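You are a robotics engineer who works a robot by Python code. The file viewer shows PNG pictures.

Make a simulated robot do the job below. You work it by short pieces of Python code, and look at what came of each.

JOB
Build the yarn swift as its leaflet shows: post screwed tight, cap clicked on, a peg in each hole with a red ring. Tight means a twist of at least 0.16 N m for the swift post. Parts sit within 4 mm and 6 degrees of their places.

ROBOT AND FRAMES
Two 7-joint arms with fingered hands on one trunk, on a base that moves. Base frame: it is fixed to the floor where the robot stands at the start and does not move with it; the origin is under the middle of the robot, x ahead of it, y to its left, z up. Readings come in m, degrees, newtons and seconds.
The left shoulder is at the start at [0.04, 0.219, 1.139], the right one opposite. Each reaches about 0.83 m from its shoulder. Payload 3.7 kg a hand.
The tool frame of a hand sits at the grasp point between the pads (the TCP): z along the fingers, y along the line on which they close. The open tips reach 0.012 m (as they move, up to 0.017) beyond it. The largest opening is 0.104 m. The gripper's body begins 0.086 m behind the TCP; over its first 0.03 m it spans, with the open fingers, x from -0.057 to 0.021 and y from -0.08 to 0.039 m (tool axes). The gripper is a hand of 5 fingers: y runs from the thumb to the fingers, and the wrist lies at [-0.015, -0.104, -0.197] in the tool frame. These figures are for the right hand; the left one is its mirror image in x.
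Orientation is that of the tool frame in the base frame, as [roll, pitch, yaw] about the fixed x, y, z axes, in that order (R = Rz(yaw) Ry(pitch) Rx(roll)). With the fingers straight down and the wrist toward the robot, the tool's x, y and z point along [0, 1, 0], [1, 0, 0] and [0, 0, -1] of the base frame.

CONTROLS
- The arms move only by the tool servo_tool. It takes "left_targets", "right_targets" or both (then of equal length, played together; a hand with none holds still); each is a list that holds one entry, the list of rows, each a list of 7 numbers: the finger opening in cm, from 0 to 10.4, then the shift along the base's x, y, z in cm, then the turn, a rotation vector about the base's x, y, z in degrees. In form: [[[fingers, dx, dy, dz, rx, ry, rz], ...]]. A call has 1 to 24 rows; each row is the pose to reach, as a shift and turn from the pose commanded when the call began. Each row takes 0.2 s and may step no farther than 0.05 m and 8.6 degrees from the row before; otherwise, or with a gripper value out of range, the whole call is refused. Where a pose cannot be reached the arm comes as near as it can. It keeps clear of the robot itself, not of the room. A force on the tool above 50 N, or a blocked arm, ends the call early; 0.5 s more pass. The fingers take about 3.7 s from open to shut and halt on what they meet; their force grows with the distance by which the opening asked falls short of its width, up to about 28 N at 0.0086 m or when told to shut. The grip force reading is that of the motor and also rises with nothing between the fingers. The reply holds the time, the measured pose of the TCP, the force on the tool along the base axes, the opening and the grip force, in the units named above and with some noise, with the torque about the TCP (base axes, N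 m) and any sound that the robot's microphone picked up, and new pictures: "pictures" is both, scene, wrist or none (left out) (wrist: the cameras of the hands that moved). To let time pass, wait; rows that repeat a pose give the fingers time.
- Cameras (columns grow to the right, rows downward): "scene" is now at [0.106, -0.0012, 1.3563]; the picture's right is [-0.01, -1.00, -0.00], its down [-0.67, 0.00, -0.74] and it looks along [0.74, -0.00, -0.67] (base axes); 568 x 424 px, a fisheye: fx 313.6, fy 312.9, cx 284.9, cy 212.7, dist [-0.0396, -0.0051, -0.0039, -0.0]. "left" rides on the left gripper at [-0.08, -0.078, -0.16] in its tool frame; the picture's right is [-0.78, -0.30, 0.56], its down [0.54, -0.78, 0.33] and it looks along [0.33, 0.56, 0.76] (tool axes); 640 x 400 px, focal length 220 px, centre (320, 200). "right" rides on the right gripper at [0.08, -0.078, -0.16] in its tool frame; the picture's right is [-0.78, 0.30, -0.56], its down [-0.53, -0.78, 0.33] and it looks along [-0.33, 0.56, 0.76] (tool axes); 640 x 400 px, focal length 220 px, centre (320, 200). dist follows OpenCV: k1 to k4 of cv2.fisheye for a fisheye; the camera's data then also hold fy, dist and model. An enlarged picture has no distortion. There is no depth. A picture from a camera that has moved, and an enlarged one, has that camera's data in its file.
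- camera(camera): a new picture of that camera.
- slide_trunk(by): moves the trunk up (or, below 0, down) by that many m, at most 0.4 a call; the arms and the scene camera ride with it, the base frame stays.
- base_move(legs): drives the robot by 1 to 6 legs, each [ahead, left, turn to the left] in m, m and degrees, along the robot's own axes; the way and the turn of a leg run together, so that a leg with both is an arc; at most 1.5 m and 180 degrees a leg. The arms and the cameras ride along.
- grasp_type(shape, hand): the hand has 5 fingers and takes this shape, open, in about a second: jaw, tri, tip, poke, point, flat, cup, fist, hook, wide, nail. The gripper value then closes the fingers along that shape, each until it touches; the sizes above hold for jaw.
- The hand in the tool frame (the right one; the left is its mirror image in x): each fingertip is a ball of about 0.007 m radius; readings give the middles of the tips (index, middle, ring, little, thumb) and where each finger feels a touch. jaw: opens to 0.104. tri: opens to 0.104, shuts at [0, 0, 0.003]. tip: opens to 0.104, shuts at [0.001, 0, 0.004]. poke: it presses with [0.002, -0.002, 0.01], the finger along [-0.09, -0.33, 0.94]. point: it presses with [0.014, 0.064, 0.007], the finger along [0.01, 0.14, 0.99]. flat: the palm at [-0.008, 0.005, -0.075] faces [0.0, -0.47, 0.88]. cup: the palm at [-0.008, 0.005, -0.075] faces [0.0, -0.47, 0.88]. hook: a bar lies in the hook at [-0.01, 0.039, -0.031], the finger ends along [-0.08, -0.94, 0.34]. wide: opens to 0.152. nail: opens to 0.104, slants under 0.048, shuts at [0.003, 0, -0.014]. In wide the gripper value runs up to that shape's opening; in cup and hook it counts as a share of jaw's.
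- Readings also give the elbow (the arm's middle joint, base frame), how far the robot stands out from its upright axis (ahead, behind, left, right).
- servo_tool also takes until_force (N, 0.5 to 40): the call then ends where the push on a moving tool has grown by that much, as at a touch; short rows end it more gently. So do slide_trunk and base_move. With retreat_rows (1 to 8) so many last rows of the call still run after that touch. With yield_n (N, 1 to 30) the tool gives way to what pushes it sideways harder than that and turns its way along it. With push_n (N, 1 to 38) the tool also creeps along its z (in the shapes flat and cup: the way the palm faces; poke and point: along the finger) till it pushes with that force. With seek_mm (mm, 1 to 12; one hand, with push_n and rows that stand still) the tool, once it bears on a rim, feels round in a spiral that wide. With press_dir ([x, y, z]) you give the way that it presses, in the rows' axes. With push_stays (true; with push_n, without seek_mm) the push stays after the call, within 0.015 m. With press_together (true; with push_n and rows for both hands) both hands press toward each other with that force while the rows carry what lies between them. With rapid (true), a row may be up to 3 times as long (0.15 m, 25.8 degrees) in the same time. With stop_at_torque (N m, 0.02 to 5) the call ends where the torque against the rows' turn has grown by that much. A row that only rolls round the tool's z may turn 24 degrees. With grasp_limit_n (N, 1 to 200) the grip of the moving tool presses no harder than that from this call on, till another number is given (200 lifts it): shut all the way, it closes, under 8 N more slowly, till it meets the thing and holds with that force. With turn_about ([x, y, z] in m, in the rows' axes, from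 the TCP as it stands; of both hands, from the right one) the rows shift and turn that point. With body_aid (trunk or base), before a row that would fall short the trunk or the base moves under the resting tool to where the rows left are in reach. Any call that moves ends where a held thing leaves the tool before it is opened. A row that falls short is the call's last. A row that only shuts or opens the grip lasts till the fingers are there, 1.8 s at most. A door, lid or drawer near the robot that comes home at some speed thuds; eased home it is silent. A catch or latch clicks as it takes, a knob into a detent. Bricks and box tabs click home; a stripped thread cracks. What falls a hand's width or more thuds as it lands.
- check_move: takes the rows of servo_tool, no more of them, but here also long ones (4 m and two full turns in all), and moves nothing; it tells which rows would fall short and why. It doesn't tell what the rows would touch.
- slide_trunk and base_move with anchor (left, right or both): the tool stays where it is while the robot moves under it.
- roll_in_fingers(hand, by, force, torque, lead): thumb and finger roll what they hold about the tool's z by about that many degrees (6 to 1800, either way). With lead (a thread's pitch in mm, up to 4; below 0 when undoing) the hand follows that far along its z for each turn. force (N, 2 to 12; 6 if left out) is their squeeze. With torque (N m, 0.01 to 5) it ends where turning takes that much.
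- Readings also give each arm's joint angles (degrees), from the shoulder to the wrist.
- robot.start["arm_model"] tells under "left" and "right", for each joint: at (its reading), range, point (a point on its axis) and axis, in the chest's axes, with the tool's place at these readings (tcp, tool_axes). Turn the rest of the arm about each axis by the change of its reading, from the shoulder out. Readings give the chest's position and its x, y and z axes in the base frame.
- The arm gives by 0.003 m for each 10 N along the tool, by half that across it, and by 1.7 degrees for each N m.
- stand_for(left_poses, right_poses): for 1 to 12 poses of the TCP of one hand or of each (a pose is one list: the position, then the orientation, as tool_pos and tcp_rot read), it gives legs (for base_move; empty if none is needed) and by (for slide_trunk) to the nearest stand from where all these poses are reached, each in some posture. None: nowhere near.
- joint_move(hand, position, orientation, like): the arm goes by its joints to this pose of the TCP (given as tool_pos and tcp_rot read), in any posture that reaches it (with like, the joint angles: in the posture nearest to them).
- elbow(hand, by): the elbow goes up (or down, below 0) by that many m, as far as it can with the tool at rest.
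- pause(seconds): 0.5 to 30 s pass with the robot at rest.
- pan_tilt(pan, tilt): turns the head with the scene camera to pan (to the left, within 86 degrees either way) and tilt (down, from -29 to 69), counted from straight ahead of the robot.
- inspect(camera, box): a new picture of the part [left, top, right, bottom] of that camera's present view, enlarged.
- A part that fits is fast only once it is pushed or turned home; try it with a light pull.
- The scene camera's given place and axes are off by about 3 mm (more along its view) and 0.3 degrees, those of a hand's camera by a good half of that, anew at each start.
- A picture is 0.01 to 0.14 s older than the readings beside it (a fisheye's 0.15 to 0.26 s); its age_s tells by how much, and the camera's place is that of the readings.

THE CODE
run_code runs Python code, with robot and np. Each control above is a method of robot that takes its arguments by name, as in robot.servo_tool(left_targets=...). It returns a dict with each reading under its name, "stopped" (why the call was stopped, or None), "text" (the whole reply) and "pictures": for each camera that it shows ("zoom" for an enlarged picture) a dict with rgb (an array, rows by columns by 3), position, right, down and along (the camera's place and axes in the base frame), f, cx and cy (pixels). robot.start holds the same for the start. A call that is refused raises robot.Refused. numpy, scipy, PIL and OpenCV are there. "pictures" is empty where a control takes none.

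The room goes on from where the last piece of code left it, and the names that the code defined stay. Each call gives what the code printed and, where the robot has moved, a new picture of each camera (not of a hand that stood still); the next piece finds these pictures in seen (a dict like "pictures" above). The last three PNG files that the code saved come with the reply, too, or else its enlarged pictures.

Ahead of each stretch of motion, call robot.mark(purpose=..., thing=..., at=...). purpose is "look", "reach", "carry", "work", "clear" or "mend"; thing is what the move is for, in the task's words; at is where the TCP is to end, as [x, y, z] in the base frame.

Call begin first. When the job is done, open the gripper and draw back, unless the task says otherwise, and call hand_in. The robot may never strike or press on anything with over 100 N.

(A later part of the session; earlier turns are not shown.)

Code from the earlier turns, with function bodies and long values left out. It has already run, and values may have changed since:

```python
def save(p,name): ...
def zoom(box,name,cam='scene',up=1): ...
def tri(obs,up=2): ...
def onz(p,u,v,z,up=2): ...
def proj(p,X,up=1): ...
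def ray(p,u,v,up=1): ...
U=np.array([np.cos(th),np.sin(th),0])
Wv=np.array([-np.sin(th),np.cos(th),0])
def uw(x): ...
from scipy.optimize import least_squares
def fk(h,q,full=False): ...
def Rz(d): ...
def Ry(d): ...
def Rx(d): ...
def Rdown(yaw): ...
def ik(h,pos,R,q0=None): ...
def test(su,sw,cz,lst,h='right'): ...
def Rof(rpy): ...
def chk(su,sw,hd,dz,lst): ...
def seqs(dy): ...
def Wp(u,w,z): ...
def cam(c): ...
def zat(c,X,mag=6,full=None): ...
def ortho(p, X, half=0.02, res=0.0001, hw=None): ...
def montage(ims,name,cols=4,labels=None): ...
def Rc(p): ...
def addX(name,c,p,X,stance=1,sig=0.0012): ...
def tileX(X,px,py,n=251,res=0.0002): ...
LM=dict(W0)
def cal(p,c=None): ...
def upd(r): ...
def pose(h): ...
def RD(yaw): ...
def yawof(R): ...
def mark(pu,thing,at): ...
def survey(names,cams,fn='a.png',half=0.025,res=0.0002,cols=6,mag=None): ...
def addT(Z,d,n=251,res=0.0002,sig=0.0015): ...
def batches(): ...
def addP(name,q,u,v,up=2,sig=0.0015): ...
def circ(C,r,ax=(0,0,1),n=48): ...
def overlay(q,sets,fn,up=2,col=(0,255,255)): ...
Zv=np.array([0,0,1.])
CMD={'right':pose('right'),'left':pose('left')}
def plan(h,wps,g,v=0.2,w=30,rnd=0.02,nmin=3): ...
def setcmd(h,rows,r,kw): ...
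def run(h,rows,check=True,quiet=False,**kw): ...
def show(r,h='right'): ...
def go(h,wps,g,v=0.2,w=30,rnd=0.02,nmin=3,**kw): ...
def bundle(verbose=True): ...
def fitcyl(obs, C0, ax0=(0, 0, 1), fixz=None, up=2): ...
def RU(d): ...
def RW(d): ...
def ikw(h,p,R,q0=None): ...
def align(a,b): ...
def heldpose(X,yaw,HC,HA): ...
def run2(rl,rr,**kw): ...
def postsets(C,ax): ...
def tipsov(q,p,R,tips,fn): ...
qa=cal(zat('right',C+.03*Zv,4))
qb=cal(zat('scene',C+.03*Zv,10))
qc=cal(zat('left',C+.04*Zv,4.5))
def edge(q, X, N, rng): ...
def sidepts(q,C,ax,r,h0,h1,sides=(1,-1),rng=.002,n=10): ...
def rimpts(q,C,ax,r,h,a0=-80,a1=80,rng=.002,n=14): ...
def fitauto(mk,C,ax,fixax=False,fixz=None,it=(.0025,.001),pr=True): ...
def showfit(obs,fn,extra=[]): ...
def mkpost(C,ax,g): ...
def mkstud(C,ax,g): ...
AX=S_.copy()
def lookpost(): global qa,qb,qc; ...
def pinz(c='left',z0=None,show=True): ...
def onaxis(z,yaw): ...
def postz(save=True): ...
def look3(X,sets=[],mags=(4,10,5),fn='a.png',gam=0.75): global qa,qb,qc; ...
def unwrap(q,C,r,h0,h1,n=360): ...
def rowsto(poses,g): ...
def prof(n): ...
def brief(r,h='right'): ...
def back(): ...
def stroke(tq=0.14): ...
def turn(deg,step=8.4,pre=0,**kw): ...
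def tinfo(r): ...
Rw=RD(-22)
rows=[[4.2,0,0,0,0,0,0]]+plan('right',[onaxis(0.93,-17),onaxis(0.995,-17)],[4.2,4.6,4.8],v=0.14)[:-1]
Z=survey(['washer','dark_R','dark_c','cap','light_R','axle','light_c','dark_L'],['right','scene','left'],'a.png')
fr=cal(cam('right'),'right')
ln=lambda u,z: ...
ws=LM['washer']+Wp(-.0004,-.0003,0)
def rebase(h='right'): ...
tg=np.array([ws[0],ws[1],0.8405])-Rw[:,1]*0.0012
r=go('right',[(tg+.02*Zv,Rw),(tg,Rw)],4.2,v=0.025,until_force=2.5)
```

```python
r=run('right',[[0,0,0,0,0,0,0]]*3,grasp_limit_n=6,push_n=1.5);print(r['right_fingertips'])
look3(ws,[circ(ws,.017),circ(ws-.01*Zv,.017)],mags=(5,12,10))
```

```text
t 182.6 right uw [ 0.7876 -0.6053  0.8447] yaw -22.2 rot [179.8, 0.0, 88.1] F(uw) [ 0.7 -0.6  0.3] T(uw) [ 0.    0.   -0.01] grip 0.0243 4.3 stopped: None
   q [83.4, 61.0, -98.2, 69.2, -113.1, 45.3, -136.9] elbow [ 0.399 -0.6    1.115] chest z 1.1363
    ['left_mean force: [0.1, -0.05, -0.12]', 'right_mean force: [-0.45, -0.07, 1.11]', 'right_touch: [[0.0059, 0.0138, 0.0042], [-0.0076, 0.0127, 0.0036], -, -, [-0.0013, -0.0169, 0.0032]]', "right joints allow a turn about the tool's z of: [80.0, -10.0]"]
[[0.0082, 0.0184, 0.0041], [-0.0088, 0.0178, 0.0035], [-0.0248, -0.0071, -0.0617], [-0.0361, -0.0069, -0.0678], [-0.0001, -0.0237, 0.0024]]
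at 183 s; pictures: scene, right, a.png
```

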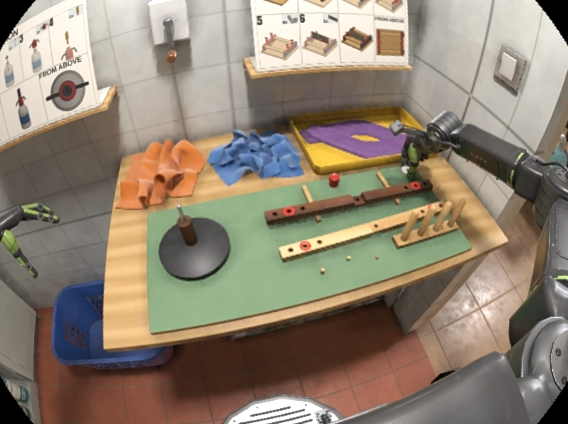

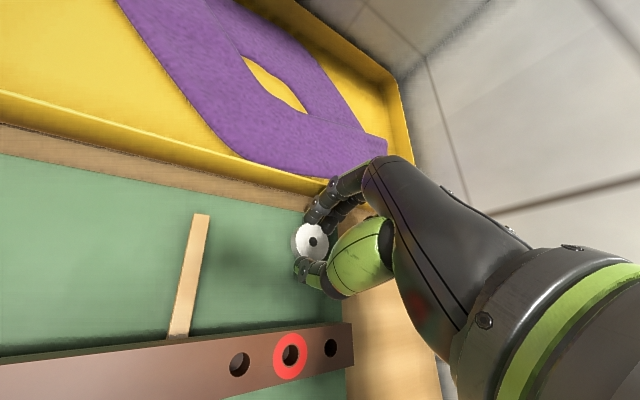

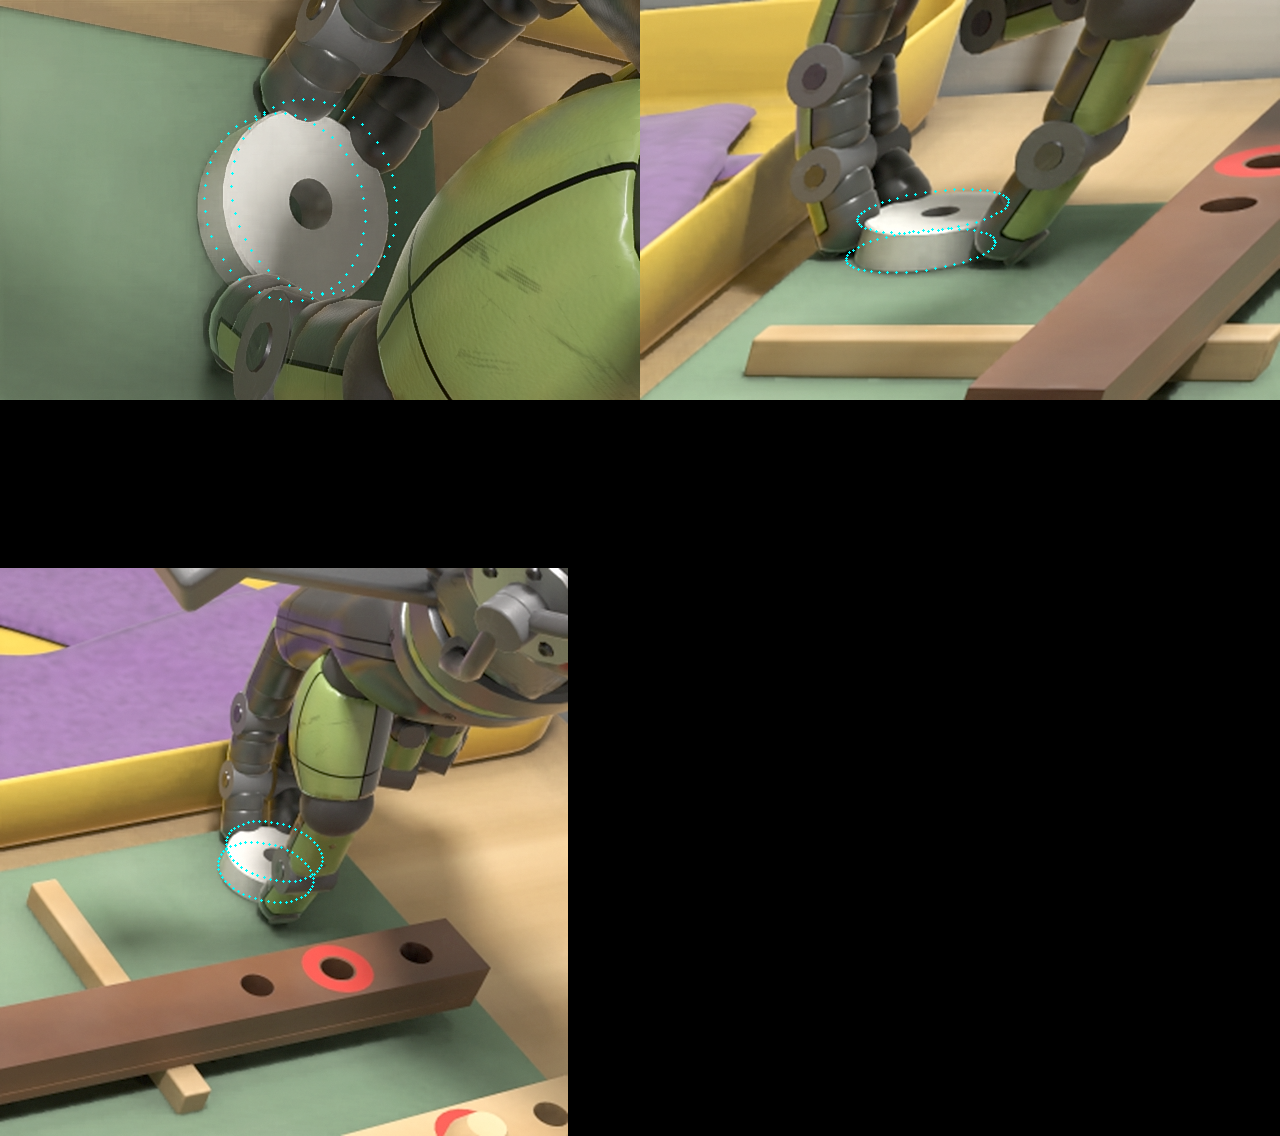

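```python
def mkw(C,ax,g):
    o=[rimpts(qa,C,ax,.0045,0,-180,160,g,18),rimpts(qa,C,ax,.017,0,-90,10,g),rimpts(qa,C,ax,.017,0,130,175,g,6)]
    if qc is not None:o+=[rimpts(qc,C,ax,.017,0,-60,60,g),rimpts(qc,C,ax,.017,-.01,-60,60,g),rimpts(qc,C,ax,.0045,0,-180,160,g,18),rimpts(qc,C,ax,.017,0,120,240,g)]
    return o
p,R=pose('right');C,ax,ob=fitauto(mkw,ws-.002*U,Zv);print(R.T@(C-p)*1000,R.T@ax);HC,HA=R.T@(C-p),R.T@ax
mark('carry','washer',LM['axle'])
r=go('right',[(CMD['right'][0]+.014*Zv,None)],0,v=0.03);print(r['right_fingertips'])
p,R=pose('right');C,ax=p+R@HC,R@HA
look3(C,[circ(C,.017,ax),circ(C-.01*ax,.017,ax)],mags=(5,12,10))
C,ax,ob=fitauto(mkw,C,ax);print(R.T@(C-p)*1000,R.T@ax)
```

```text
fit [ 0.7876 -0.6046  0.8426] tilt uw deg [ 1.55 -0.39] n 100 med res 0.11 out 3
[ 0.707  -0.3519  2.1085] [ 0.004   0.0311 -0.9995]
t 183.9 right uw [ 0.7876 -0.6053  0.8587] yaw -22.2 rot [179.9, 0.0, 88.1] F(uw) [-0.4 -0.2 -0.2] T(uw) [-0.044 -0.005  0.   ] grip 0.0242 4.7 stopped: None
   q [84.7, 61.5, -97.7, 69.9, -112.5, 47.0, -137.7] elbow [ 0.398 -0.603  1.119] chest z 1.1363
    ['right_touch: [[0.0063, 0.0135, 0.0038], [-0.0077, 0.0125, 0.0049], -, -, [-0.0004, -0.0166, 0.0032]]', "right joints allow a turn about the tool's z of: [80.0, -10.0]"]
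   meas-cmd right [0.  0.1 0. ] [ 0.   0.1 -0. ]
[[0.0082, 0.0184, 0.0041], [-0.0088, 0.0178, 0.0035], [-0.0248, -0.0057, -0.064], [-0.0366, -0.006, -0.0697], [-0.0001, -0.0237, 0.0024]]
fit [ 0.787  -0.6046  0.8562] tilt uw deg [ 1.52 -1.51] n 90 med res 0.12 out 5
[ 0.3774 -0.8775  2.5113] [-0.0144  0.0363 -0.9992]
at 184 s; pictures: scene, right, a.png
```

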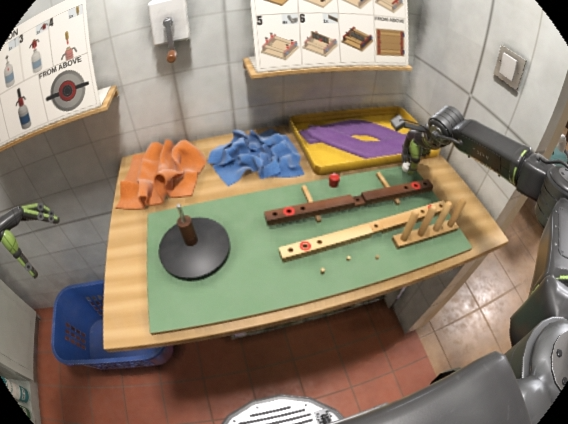

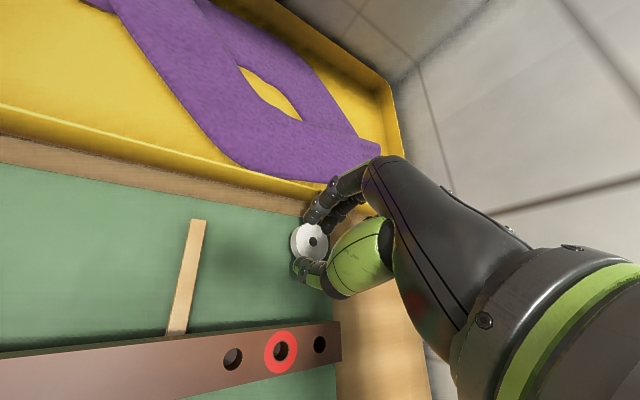

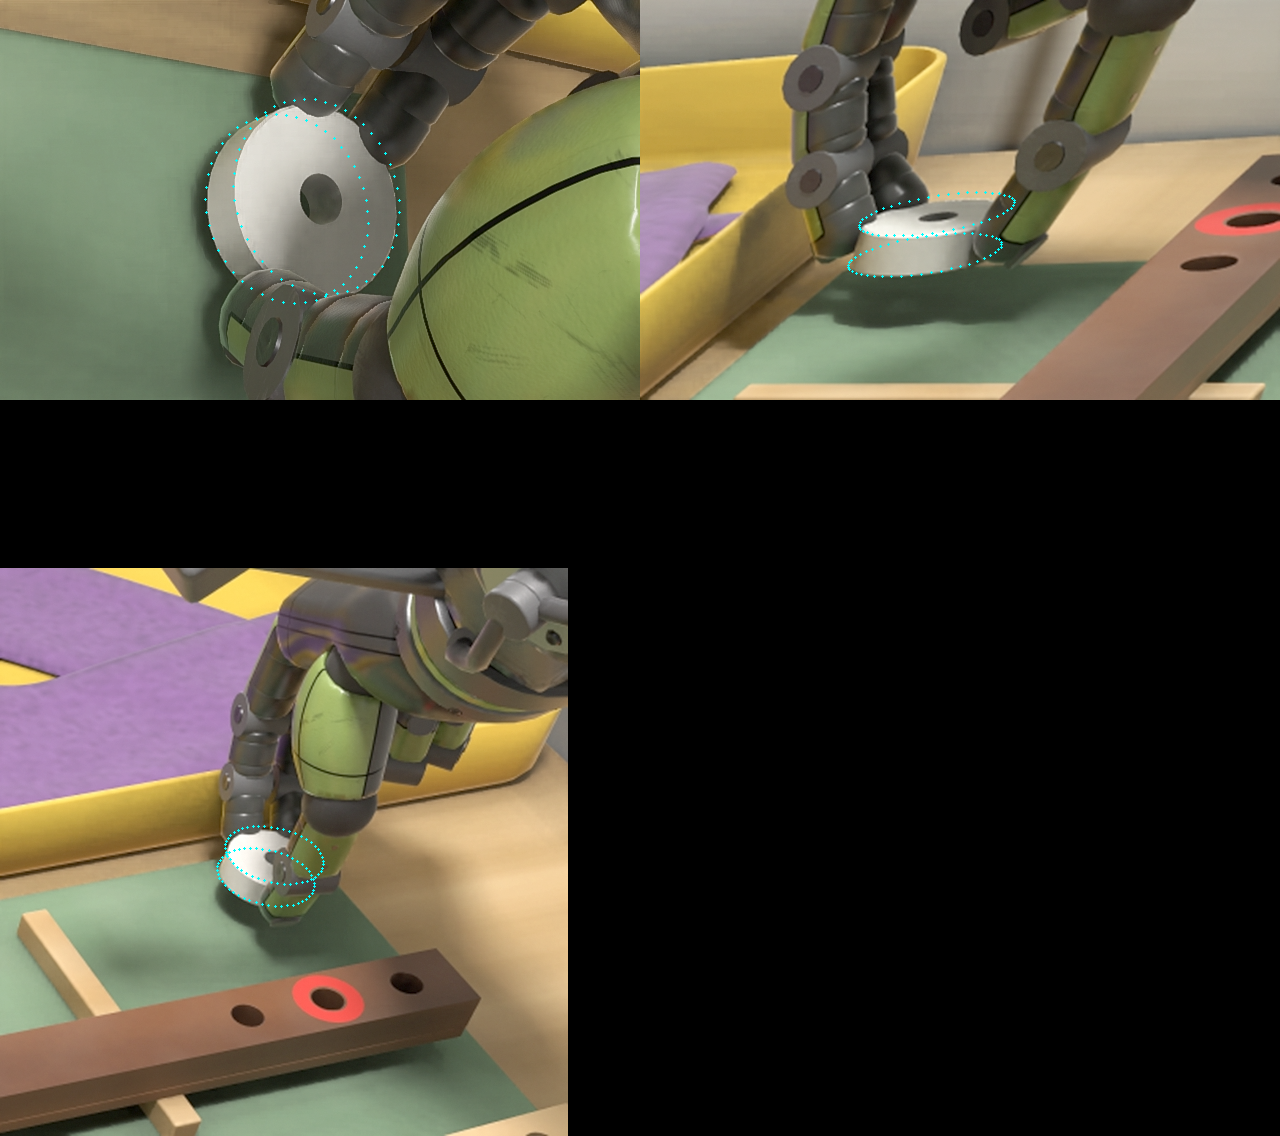

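```python
HC,HA=R.T@(C-p),R.T@ax
r=go('right',[(Wp(.775,-.53,.878),RD(-17))],0,v=0.06);print(r['right_fingertips'])
p,R=pose('right');C,ax=p+R@HC,R@HA
look3(C,[circ(C,.017,ax),circ(C-.01*ax,.017,ax)],mags=(5,12,10))
C,ax,ob=fitauto(mkw,C,ax);print(R.T@(C-p)*1000,R.T@ax)
```

```text
t 186.4 right uw [ 0.7759 -0.5299  0.8769] yaw -17.1 rot [-179.6, 0.0, 93.2] F(uw) [ 0.2 -0.2 -0.2] T(uw) [-0.038  0.014 -0.02 ] grip 0.0242 5.8 stopped: None
   q [86.9, 62.1, -96.8, 84.1, -118.2, 53.5, -129.7] elbow [ 0.398 -0.603  1.124] chest z 1.1363
    ['right_touch: [[0.0063, 0.0122, 0.0041], [-0.0073, 0.0131, 0.0033], -, -, [-0.0008, -0.0172, 0.0029]]', "right joints allow a turn about the tool's z of: [110.0, -20.0]"]
   meas-cmd right [ 0.9  0.1 -1.1] [-0.   0.4 -0.1]
[[0.0082, 0.0184, 0.0041], [-0.0088, 0.0178, 0.0035], [-0.0256, -0.004, -0.065], [-0.0365, -0.0063, -0.0704], [-0.0001, -0.0237, 0.0024]]
fit [ 0.7737 -0.5272  0.8757] tilt uw deg [ 2.38 -0.76] n 96 med res 0.21 out 15
[ 1.9419 -2.8593  1.1763] [-0.0004  0.0366 -0.9993]
at 186 s; pictures: scene, right, a.png
```

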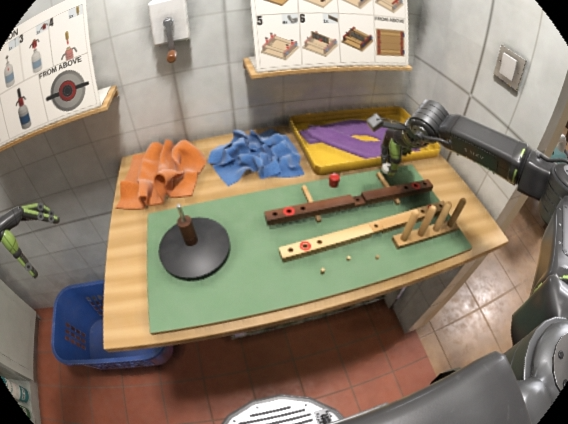

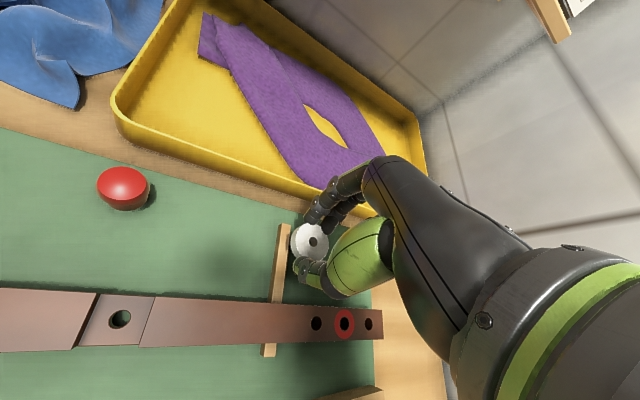

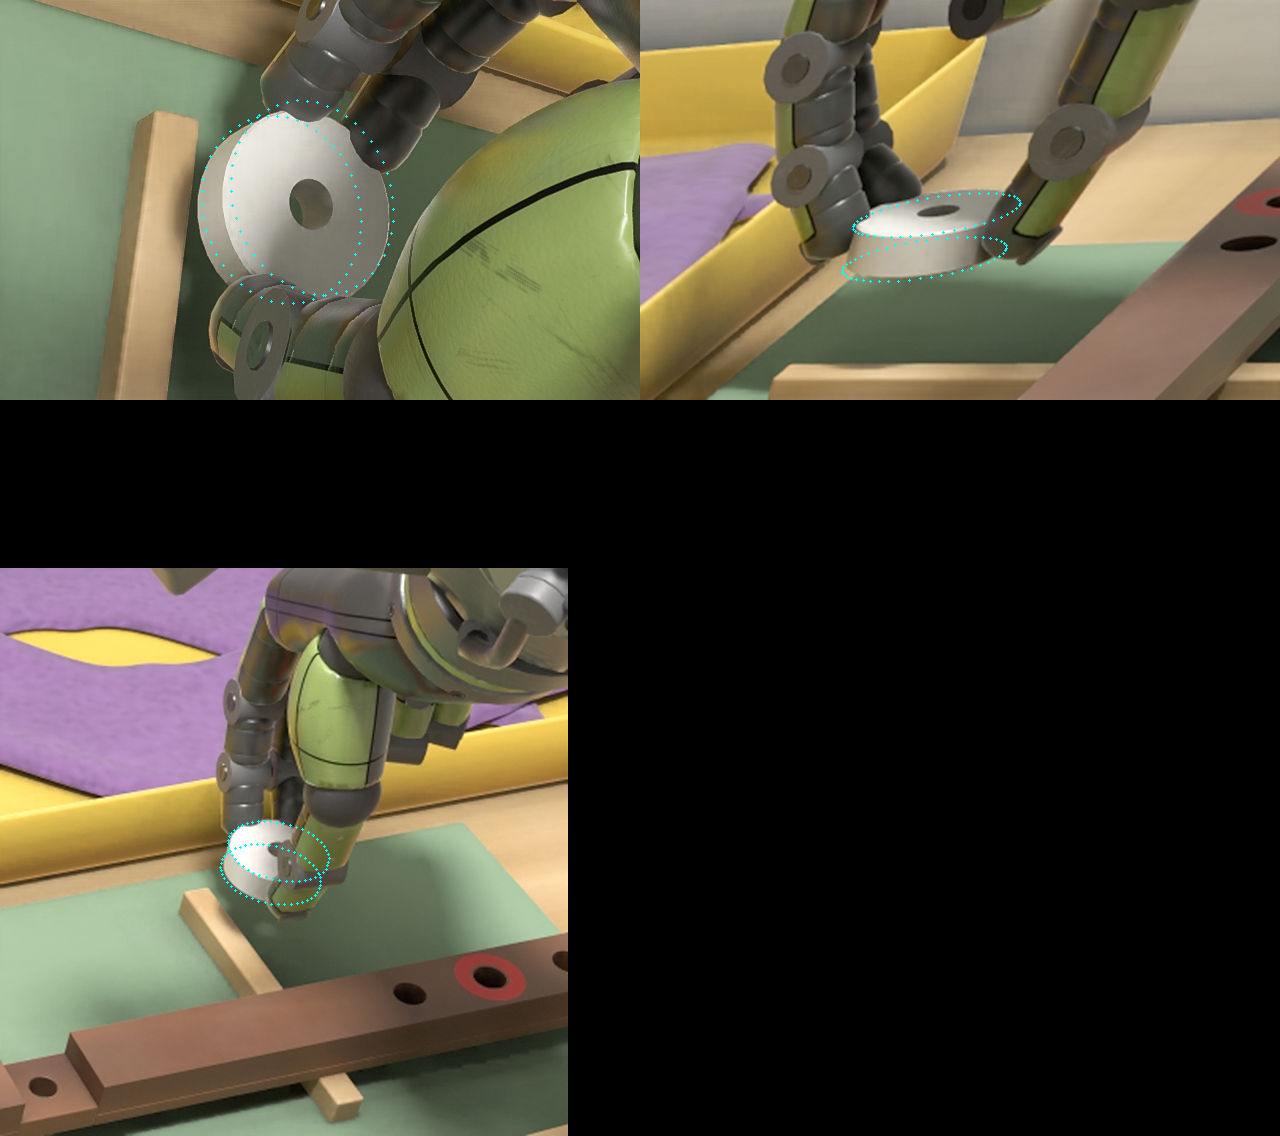

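```python
MNT={}
for h in('left','right'):
    Rt=Rof(robot.start[h+'_tcp_rot']);pc=robot.start['pictures'][h];MNT[h]=(Rt.T@(pc['position']-robot.start[h+'_tool_pos']),Rt.T@Rc(pc));print(MNT[h])
def pnow(h='right'):
    pc=cam(h);R=Rc(pc)@MNT[h][1].T;return pc['position']-R@MNT[h][0],R
def rebase(h='right'):CMD[h]=pnow(h)
p,R=pnow();print(uw(p),uw(pose('right')[0]),R.T@(C-p)*1000)
Z=survey(['cap','dark_c','dark_R'],['right'],'b.png')
HC=np.array([.0008,-.0015,.002]);HA=np.array([-.005,.036,-1]);HA/=np.linalg.norm(HA)
tp,tR=heldpose(LM['axle']+.016*Zv,20,HC,HA)
mark('carry','washer',tp)
r=go('right',[(Wp(.755,-.42,.925),RD(-8)),(Wp(.695,-.11,.995),tR),(tp+.007*Zv,tR),(tp,tR)],0,v=0.17,rnd=.012);print(r['right_fingertips'])
p,R=pnow();C,ax=p+R@HC,R@HA;print(uw(p))
look3(C-.012*Zv,[circ(C,.017,ax),circ(C-.01*ax,.017,ax),circ(LM['axle']-.042*Zv,.014)],mags=(5,12,8))
```

```text
(array([-0.0802, -0.0778, -0.1605]), array([[-0.7758,  0.5352,  0.3343],
       [-0.2958, -0.7764,  0.5564],
       [ 0.5574,  0.3328,  0.7607]]))
(array([ 0.08  , -0.0783, -0.1602]), array([[-0.7773, -0.5341, -0.3324],
       [ 0.2951, -0.7762,  0.5572],
       [-0.5556,  0.335 ,  0.7609]]))
[ 0.7748 -0.5292  0.8763] [ 0.7759 -0.5299  0.8769] [ 1.6369 -1.681   0.6005]
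t 190.9 right uw [ 0.6844 -0.0513  0.9826] yaw 20.2 rot [178.1, 0.0, 130.5] F(uw) [-0.6  0.3 -0.1] T(uw) [-0.016 -0.015  0.03 ] grip 0.0242 5.7 stopped: None
   q [97.9, 15.1, -91.4, 100.7, -118.8, 73.9, -109.4] elbow [ 0.54  -0.396  1.177] chest z 1.1349
    ['right_touch: [[0.0062, 0.0143, 0.0037], [-0.0084, 0.0126, 0.0039], -, -, [-0.0012, -0.0171, 0.0031]]', "right joints allow a turn about the tool's z of: [110.0, -40.0]"]
   meas-cmd right [-0.6 -1.6 -1.7] [0.1 0.3 0.2]
[[0.0082, 0.0184, 0.0041], [-0.0088, 0.0178, 0.0035], [-0.0256, -0.004, -0.065], [-0.0365, -0.0063, -0.0704], [-0.0001, -0.0237, 0.0024]]
[ 0.6857 -0.0501  0.9826]
at 191 s; pictures: scene, right, b.png, a.png
```

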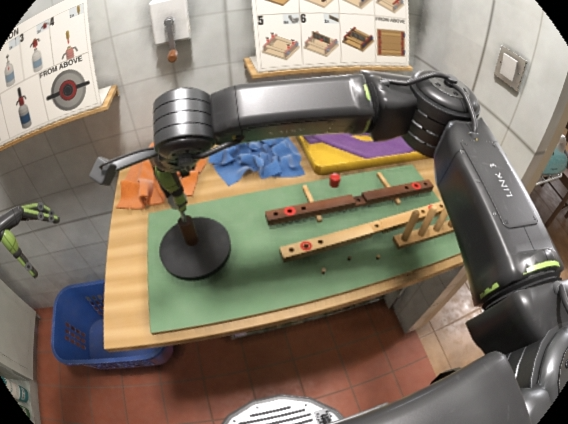

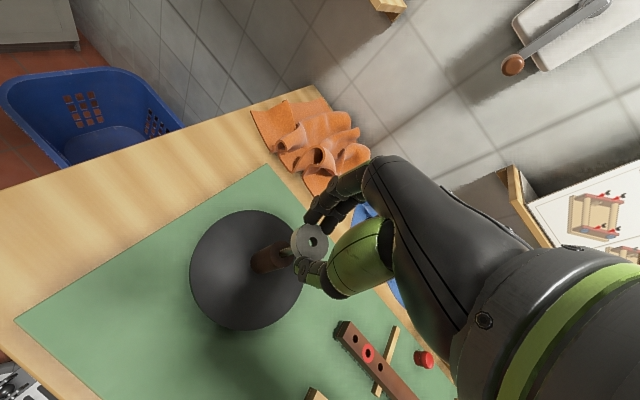

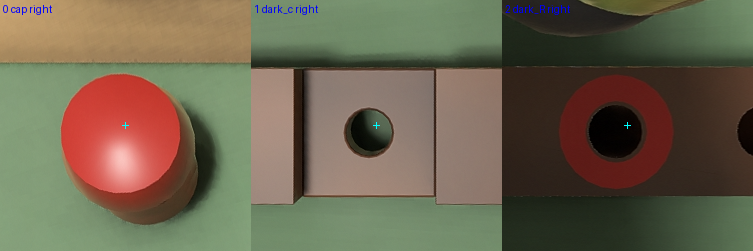

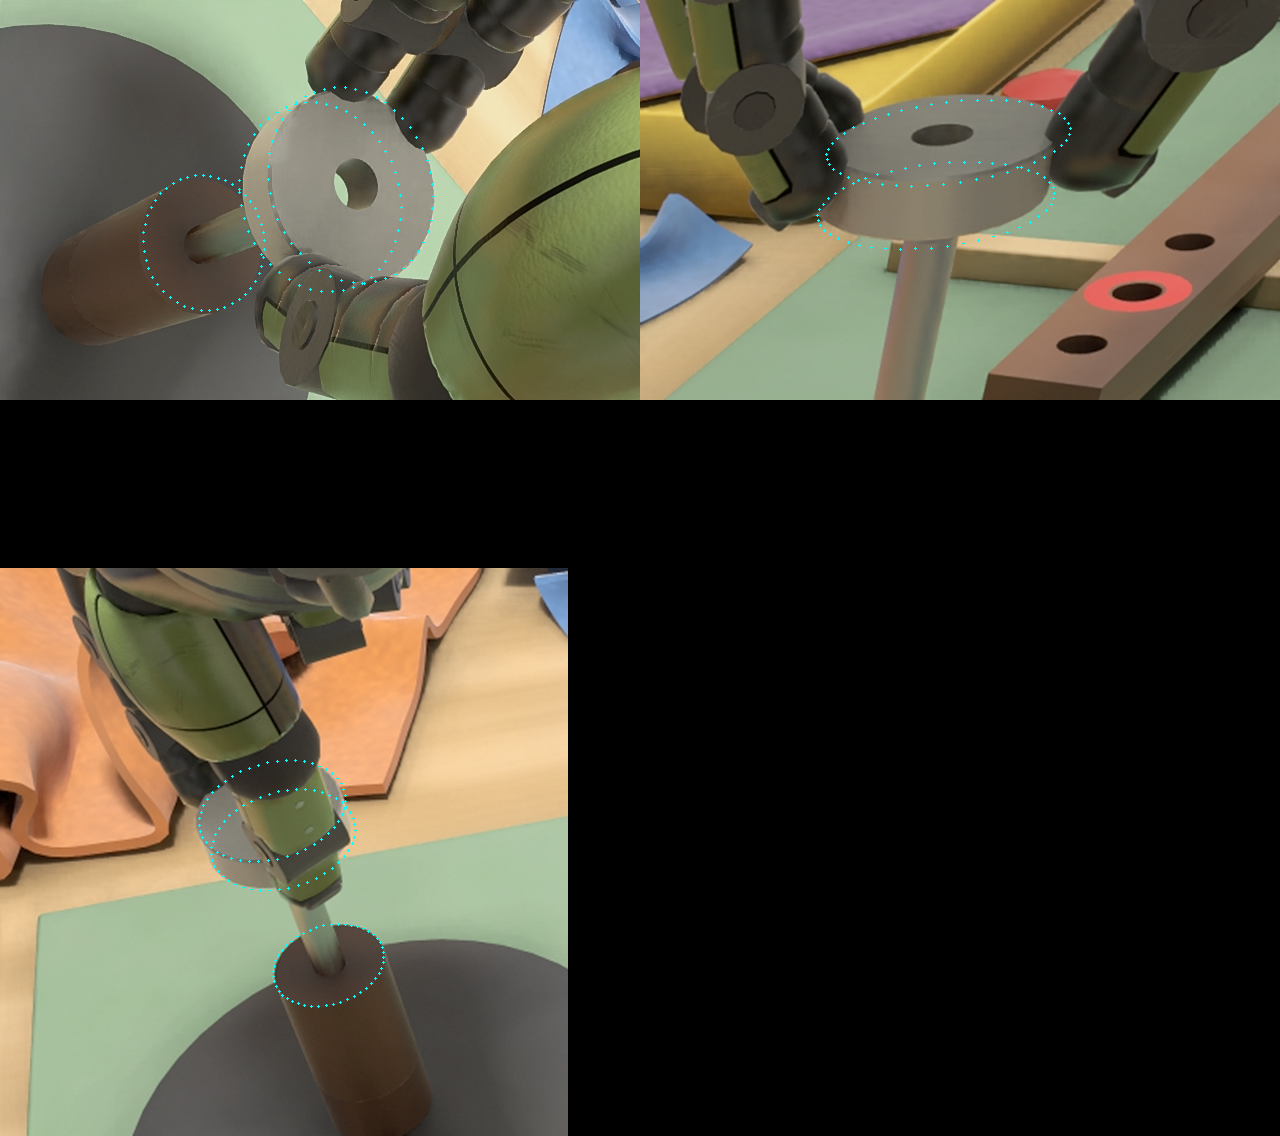

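```python
def mkw(C,ax,g):
    return [rimpts(qa,C,ax,.0045,0,-180,160,g,18),rimpts(qa,C,ax,.017,-.01,-80,10,g),rimpts(qa,C,ax,.017,0,130,175,g,6),rimpts(qc,C,ax,.017,0,-50,50,g),rimpts(qc,C,ax,.017,-.01,-60,60,g),rimpts(qc,C,ax,.0045,0,-180,160,g,18),rimpts(qc,C,ax,.017,0,120,220,g),rimpts(qb,C,ax,.017,-.01,-90,-10,g)]
def mkax(C,ax,g):
    return [sidepts(qa,C,ax,.004,-.04,-.022,rng=g),sidepts(qb,C,ax,.004,-.04,-.025,rng=g),sidepts(qc,C,ax,.004,-.025,-.003,rng=g),rimpts(qb,C,ax,.014,-.042,-130,130,g)]
C,ax,ob=fitauto(mkw,C,ax);A,_,ob2=fitauto(mkax,LM['axle'],Zv,True,LM['axle'][2],it=(.0015,.001))
def latoff(q,X):
    d=X-q['position'];n=np.cross(Zv,d);return n/np.linalg.norm(n)
def resid(obs,C,ax):
    # per-camera sideways shift of an outline from the fitted place
    out={}
    for q,kind,h,r,uvs in obs:
        n=latoff(q,C);e1=np.cross(n,Zv)
        for u,v in uvs:
            o,d=ray(q,u,v)
            if kind=='s':
                m=np.cross(ax,d);m/=np.linalg.norm(m);s=(o-C)@m;out.setdefault(q['cam'],[]).append((np.sign(s),0,abs(s)-r))
            else:
                c=C+ax*h;X=o+d*((c-o)@ax)/(d@ax)-c;L=np.linalg.norm(X);out.setdefault(q['cam'],[]).append((X@n/L,X@e1/L,L-r))
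    res={}
    for c,v in out.items():
        v=np.array(v);res[c]=least_squares(lambda x:np.r_[v[:,:2]@x-v[:,2]*1000,x[1]*.05],[0,0],loss='soft_l1',f_scale=.1).x[0]
    return res
def reloff(ob,C,ax,ob2,A,hq=0):
    r1,r2=resid(ob,C,ax),resid(ob2,A,Zv);M=[];b=[]
    for q in(qa,qb,qc):
        if q is not None and q['cam'] in r1 and q['cam'] in r2:
            n=latoff(q,A);v=(C+hq*ax-A)@n*1000+r1[q['cam']]-r2[q['cam']];print(q['cam'],'dir',uw(n)[:2].round(2),'off %.2f'%v);M.append(n[:2]);b.append(v)
    x=np.linalg.lstsq(np.array(M),np.array(b),rcond=None)[0];x=np.r_[x,0]/1000;print('offset uw mm',uw(x)*1000);return x
d=reloff(ob,C,ax,ob2,A,-.01);print(uw(C-A)*1000);showfit(ob+ob2,'a.png')
```

```text
fit [ 0.6841 -0.0496  0.9816] tilt uw deg [-1.77 -0.4 ] n 108 med res 0.21 out 12
fit [ 0.6833 -0.0496  0.9662] tilt uw deg [0. 0.] n 77 med res 0.06 out 3
right dir [0.4  0.91] off 0.00
scene dir [-0.2   0.98] off 0.27
left dir [0.93 0.36] off 1.54
offset uw mm [1.2361 0.1022 0.    ]
[ 0.7643  0.0482 15.3821]
at 191 s; pictures: a.png
```

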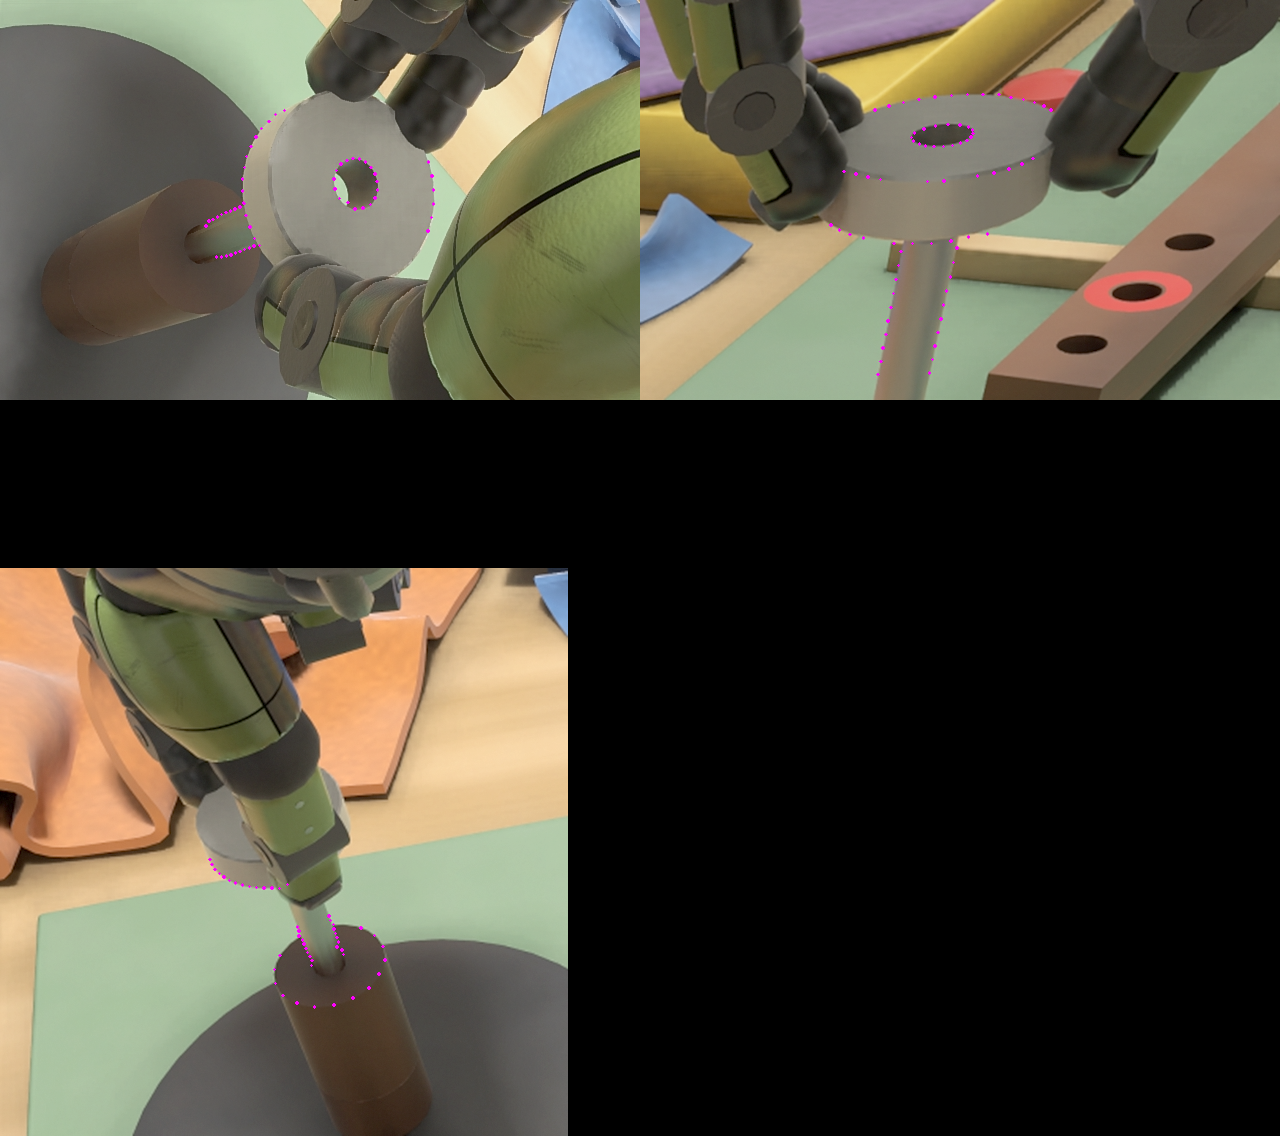

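```python
p,R=CMD['right'];R2=RW(1.3)@R;sh=Wp(-.0009,-.0002,0);print(uw(RW(1.3)@ax))
mark('carry','washer',p+sh-.048*Zv)
r=go('right',[(p+sh-.003*Zv,R2),(p+sh-.0505*Zv,R2)],0,v=0.017,w=3,rnd=0,until_force=2.5);print(r['right_fingertips'])
p,R=pnow();C,ax=p+R@HC,R@HA
look3(C,[circ(A-.032*Zv,.017)],mags=(5,12,7))
```

```text
[-0.0082 -0.0069  0.9999]
t 195.1 right uw [ 0.6834 -0.0504  0.9359] yaw 20.1 rot [179.7, -0.4, 130.4] F(uw) [ 1.5 -1.   0.4] T(uw) [ 0.017  0.047 -0.01 ] grip 0.0242 6.3 stopped: stopped in row 18 (right hand): the force on the tool changed by as much as was asked; the commanded pose now lies on the row's line, as far along as the tool got
   q [93.5, 14.6, -94.5, 100.0, -122.5, 71.2, -107.9] elbow [ 0.541 -0.395  1.152] chest z 1.1349
    ['right_touch: [[0.0062, 0.0132, 0.0042], [-0.0083, 0.0129, 0.0032], -, -, [-0.0011, -0.0175, 0.0028]]', "right joints allow a turn about the tool's z of: [110.0, -40.0]", "stopped in row 18 (right hand): the force on the tool changed by as much as was asked; the commanded pose now lies on the row's line, as far along as the tool got"]
[[0.0082, 0.0184, 0.0041], [-0.0098, 0.018, 0.0033], [-0.0256, -0.004, -0.065], [-0.0365, -0.0063, -0.0704], [-0.0001, -0.0237, 0.0024]]
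at 195 s; pictures: scene, right, a.png
```

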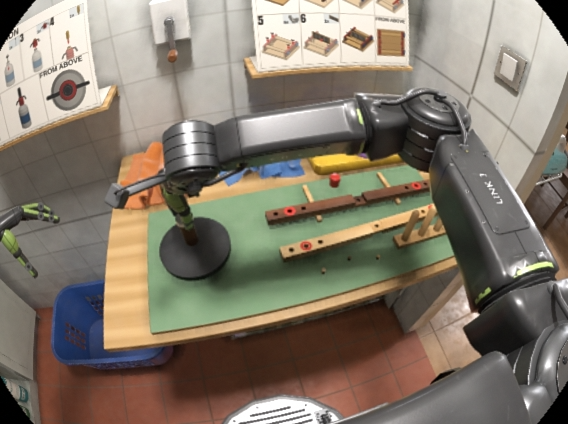

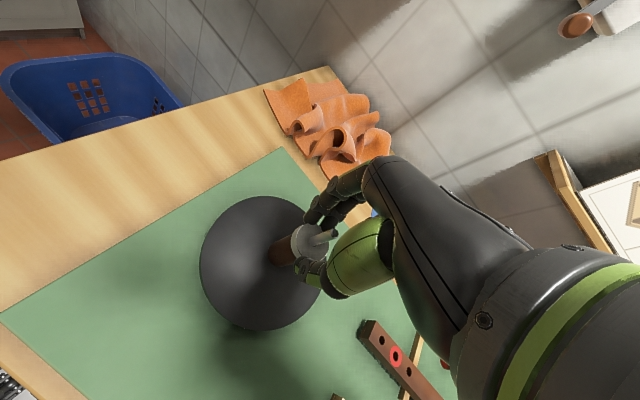

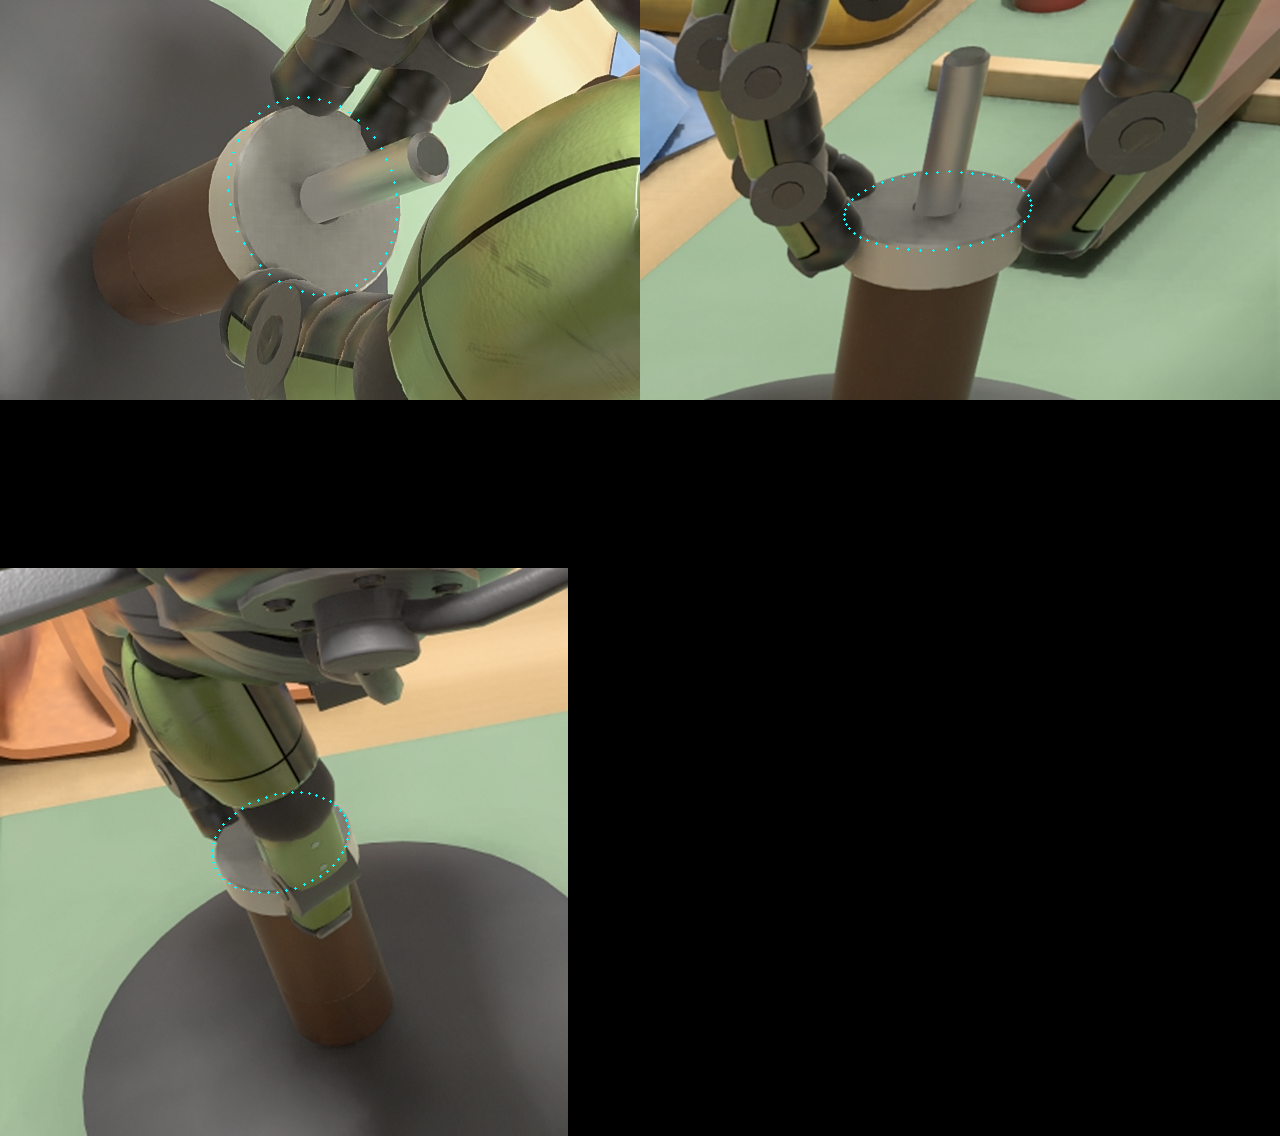

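```python
AX=A.copy();rebase();p,R=CMD['right'];dc=LM['dark_c']
mark('clear','washer',p+.06*Zv)
r=run('right',[[4.2,0,0,0,0,0,0]],quiet=True)
mark('reach','dark arm',dc)
r=go('right',[(p+.06*Zv,R),(Wp(.69,-.13,1.0),RD(15)),(dc+.065*Zv+.02*Wv,RD(0)),(dc+.032*Zv,RD(0))],4.2,v=0.18,rnd=.012)
Z=survey(['dark_c','dark_L','dark_R','cap','light_c','light_L','axle'],['right','scene','left'],'a.png')
print(uw(pnow()[0]))
```

```text
meas-cmd right [-1.7  0.9  0.9] [ 0.2  0.  -0.1]
t 200.5 right uw [ 0.7113 -0.4175  0.8844] yaw -0.1 rot [179.6, -0.3, 110.2] F(uw) [ 0.3 -0.2  0.5] T(uw) [0.022 0.002 0.04 ] grip 0.0417 0.1 stopped: None
   q [87.2, 66.1, -97.2, 108.4, -124.0, 55.4, -125.8] elbow [ 0.377 -0.615  1.127] chest z 1.1368
    ["right joints allow a turn about the tool's z of: [320.0, -20.0]"]
   meas-cmd right [-0.8 -0.1  1.5] [ 0.4 -0.3 -0.1]
[ 0.7107 -0.4189  0.8834]
at 200 s; pictures: scene, right, a.png
```

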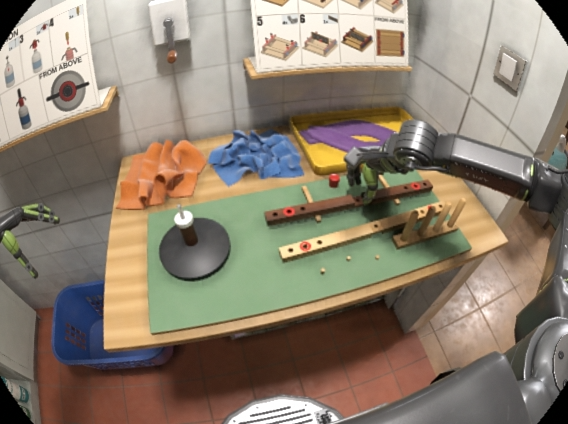

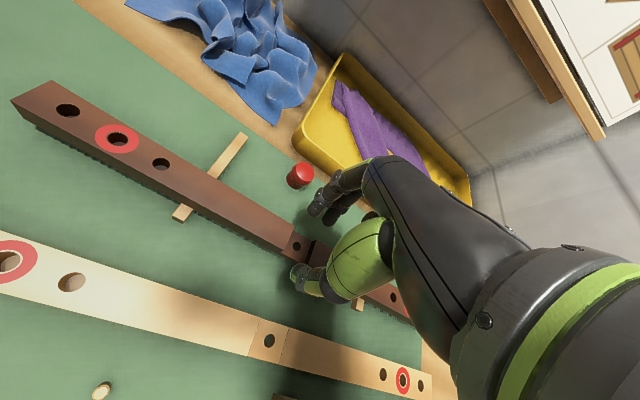

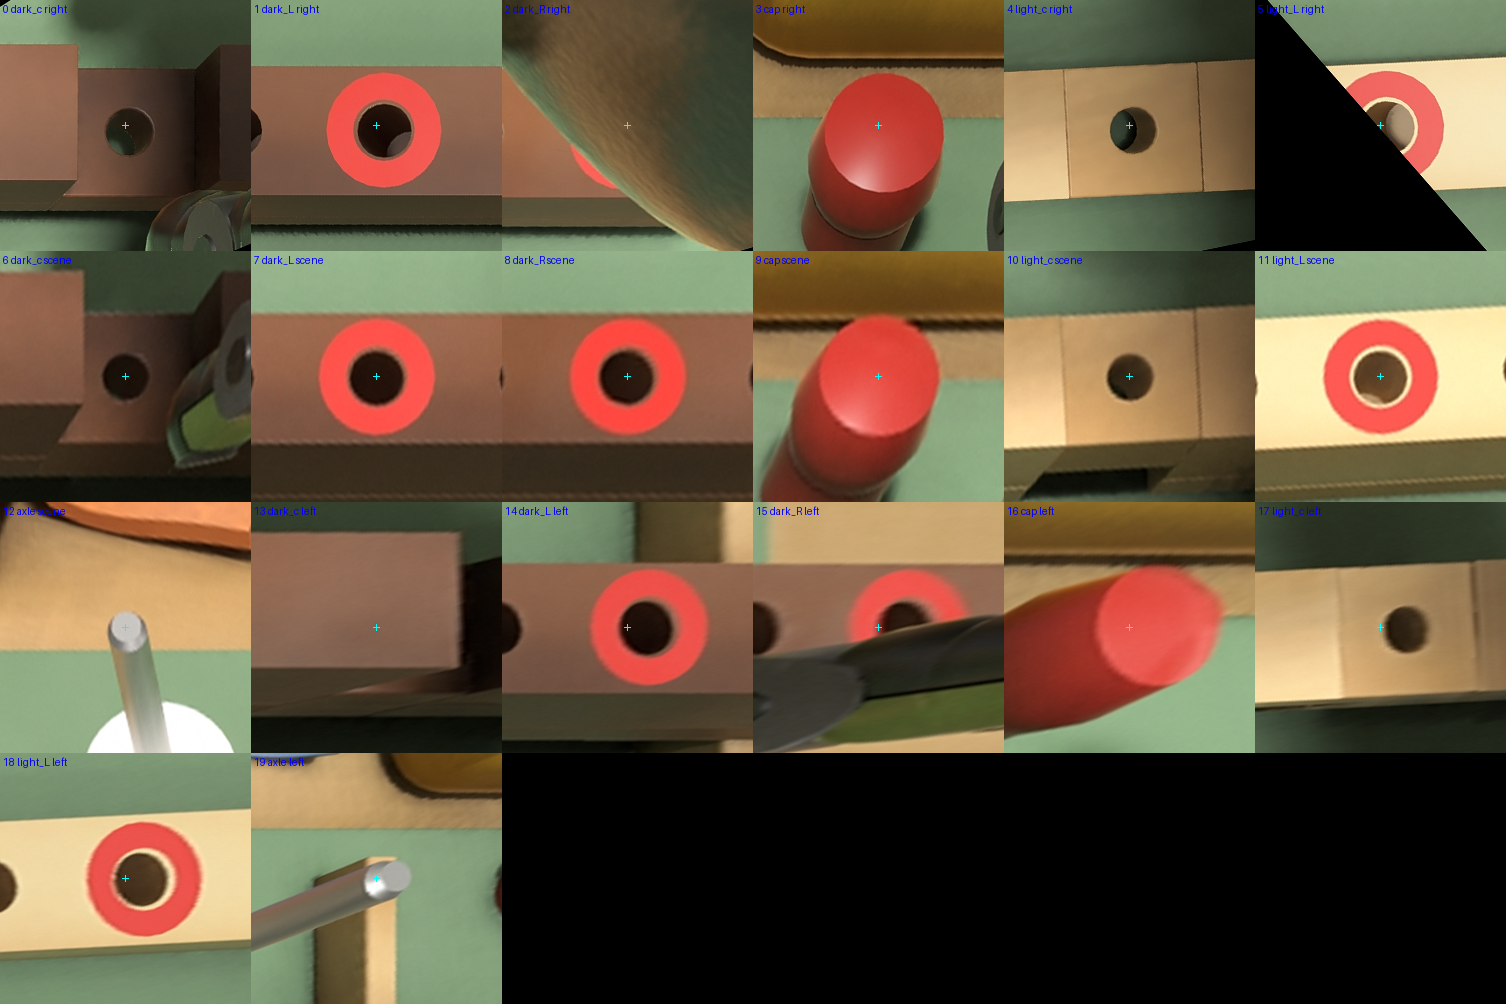

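```python
tg=np.array([dc[0],dc[1],0.8503])
r=go('right',[(tg,RD(0))],3.8,v=0.05,quiet=True)
r=run('right',[[0,0,0,0,0,0,0]]*3,grasp_limit_n=11);print(r['right_fingertips'])
def barsets(C,Rb,dark=True):
    # C: centre of the top plane, Rb columns: length, width, up
    x,y,z=Rb.T;s=[circ(C+x*k*.16,.0115,z,24) for k in(1,-1)]+[circ(C-(.009*z if dark else 0),.0047,z,20)]
    for k in(1,-1):s.append(np.array([C+x*t+y*k*.013 for t in np.linspace(-.21,.21,85)]))
    return s
Rb=np.array([Wv,-U,Zv]).T;Cb=dc+.009*Zv
look3(dc,barsets(Cb,Rb),mags=(3,10,7))
```

```text
meas-cmd right [-0.5  0.8  1.2] [ 0.3 -0.2  0.1]
t 204.0 right uw [ 0.7116 -0.4169  0.8511] yaw 0.1 rot [179.7, -0.2, 110.4] F(uw) [0.1 0.2 0.6] T(uw) [ 0.006 -0.013 -0.01 ] grip 0.0231 10.9 stopped: None
   q [83.1, 65.0, -98.3, 106.8, -128.4, 51.9, -123.3] elbow [ 0.381 -0.612  1.115] chest z 1.1367
    ['left_mean force: [0.07, 0.04, -0.09]', 'right_mean force: [0.15, 0.16, -0.02]', 'right_touch: [[0.008, 0.0117, 0.0042], [-0.008, 0.0118, 0.0029], -, -, [-0.0001, -0.0158, 0.0029]]', "right joints allow a turn about the tool's z of: [320.0, -20.0]"]
   meas-cmd right [-0.5  0.6  0.8] [ 0.3 -0.2  0.1]
[[0.008, 0.0159, 0.0042], [-0.0083, 0.016, 0.0028], [-0.0254, -0.0077, -0.0619], [-0.0367, -0.0068, -0.0688], [0.0003, -0.0199, 0.0021]]
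at 204 s; pictures: scene, right, a.png
```

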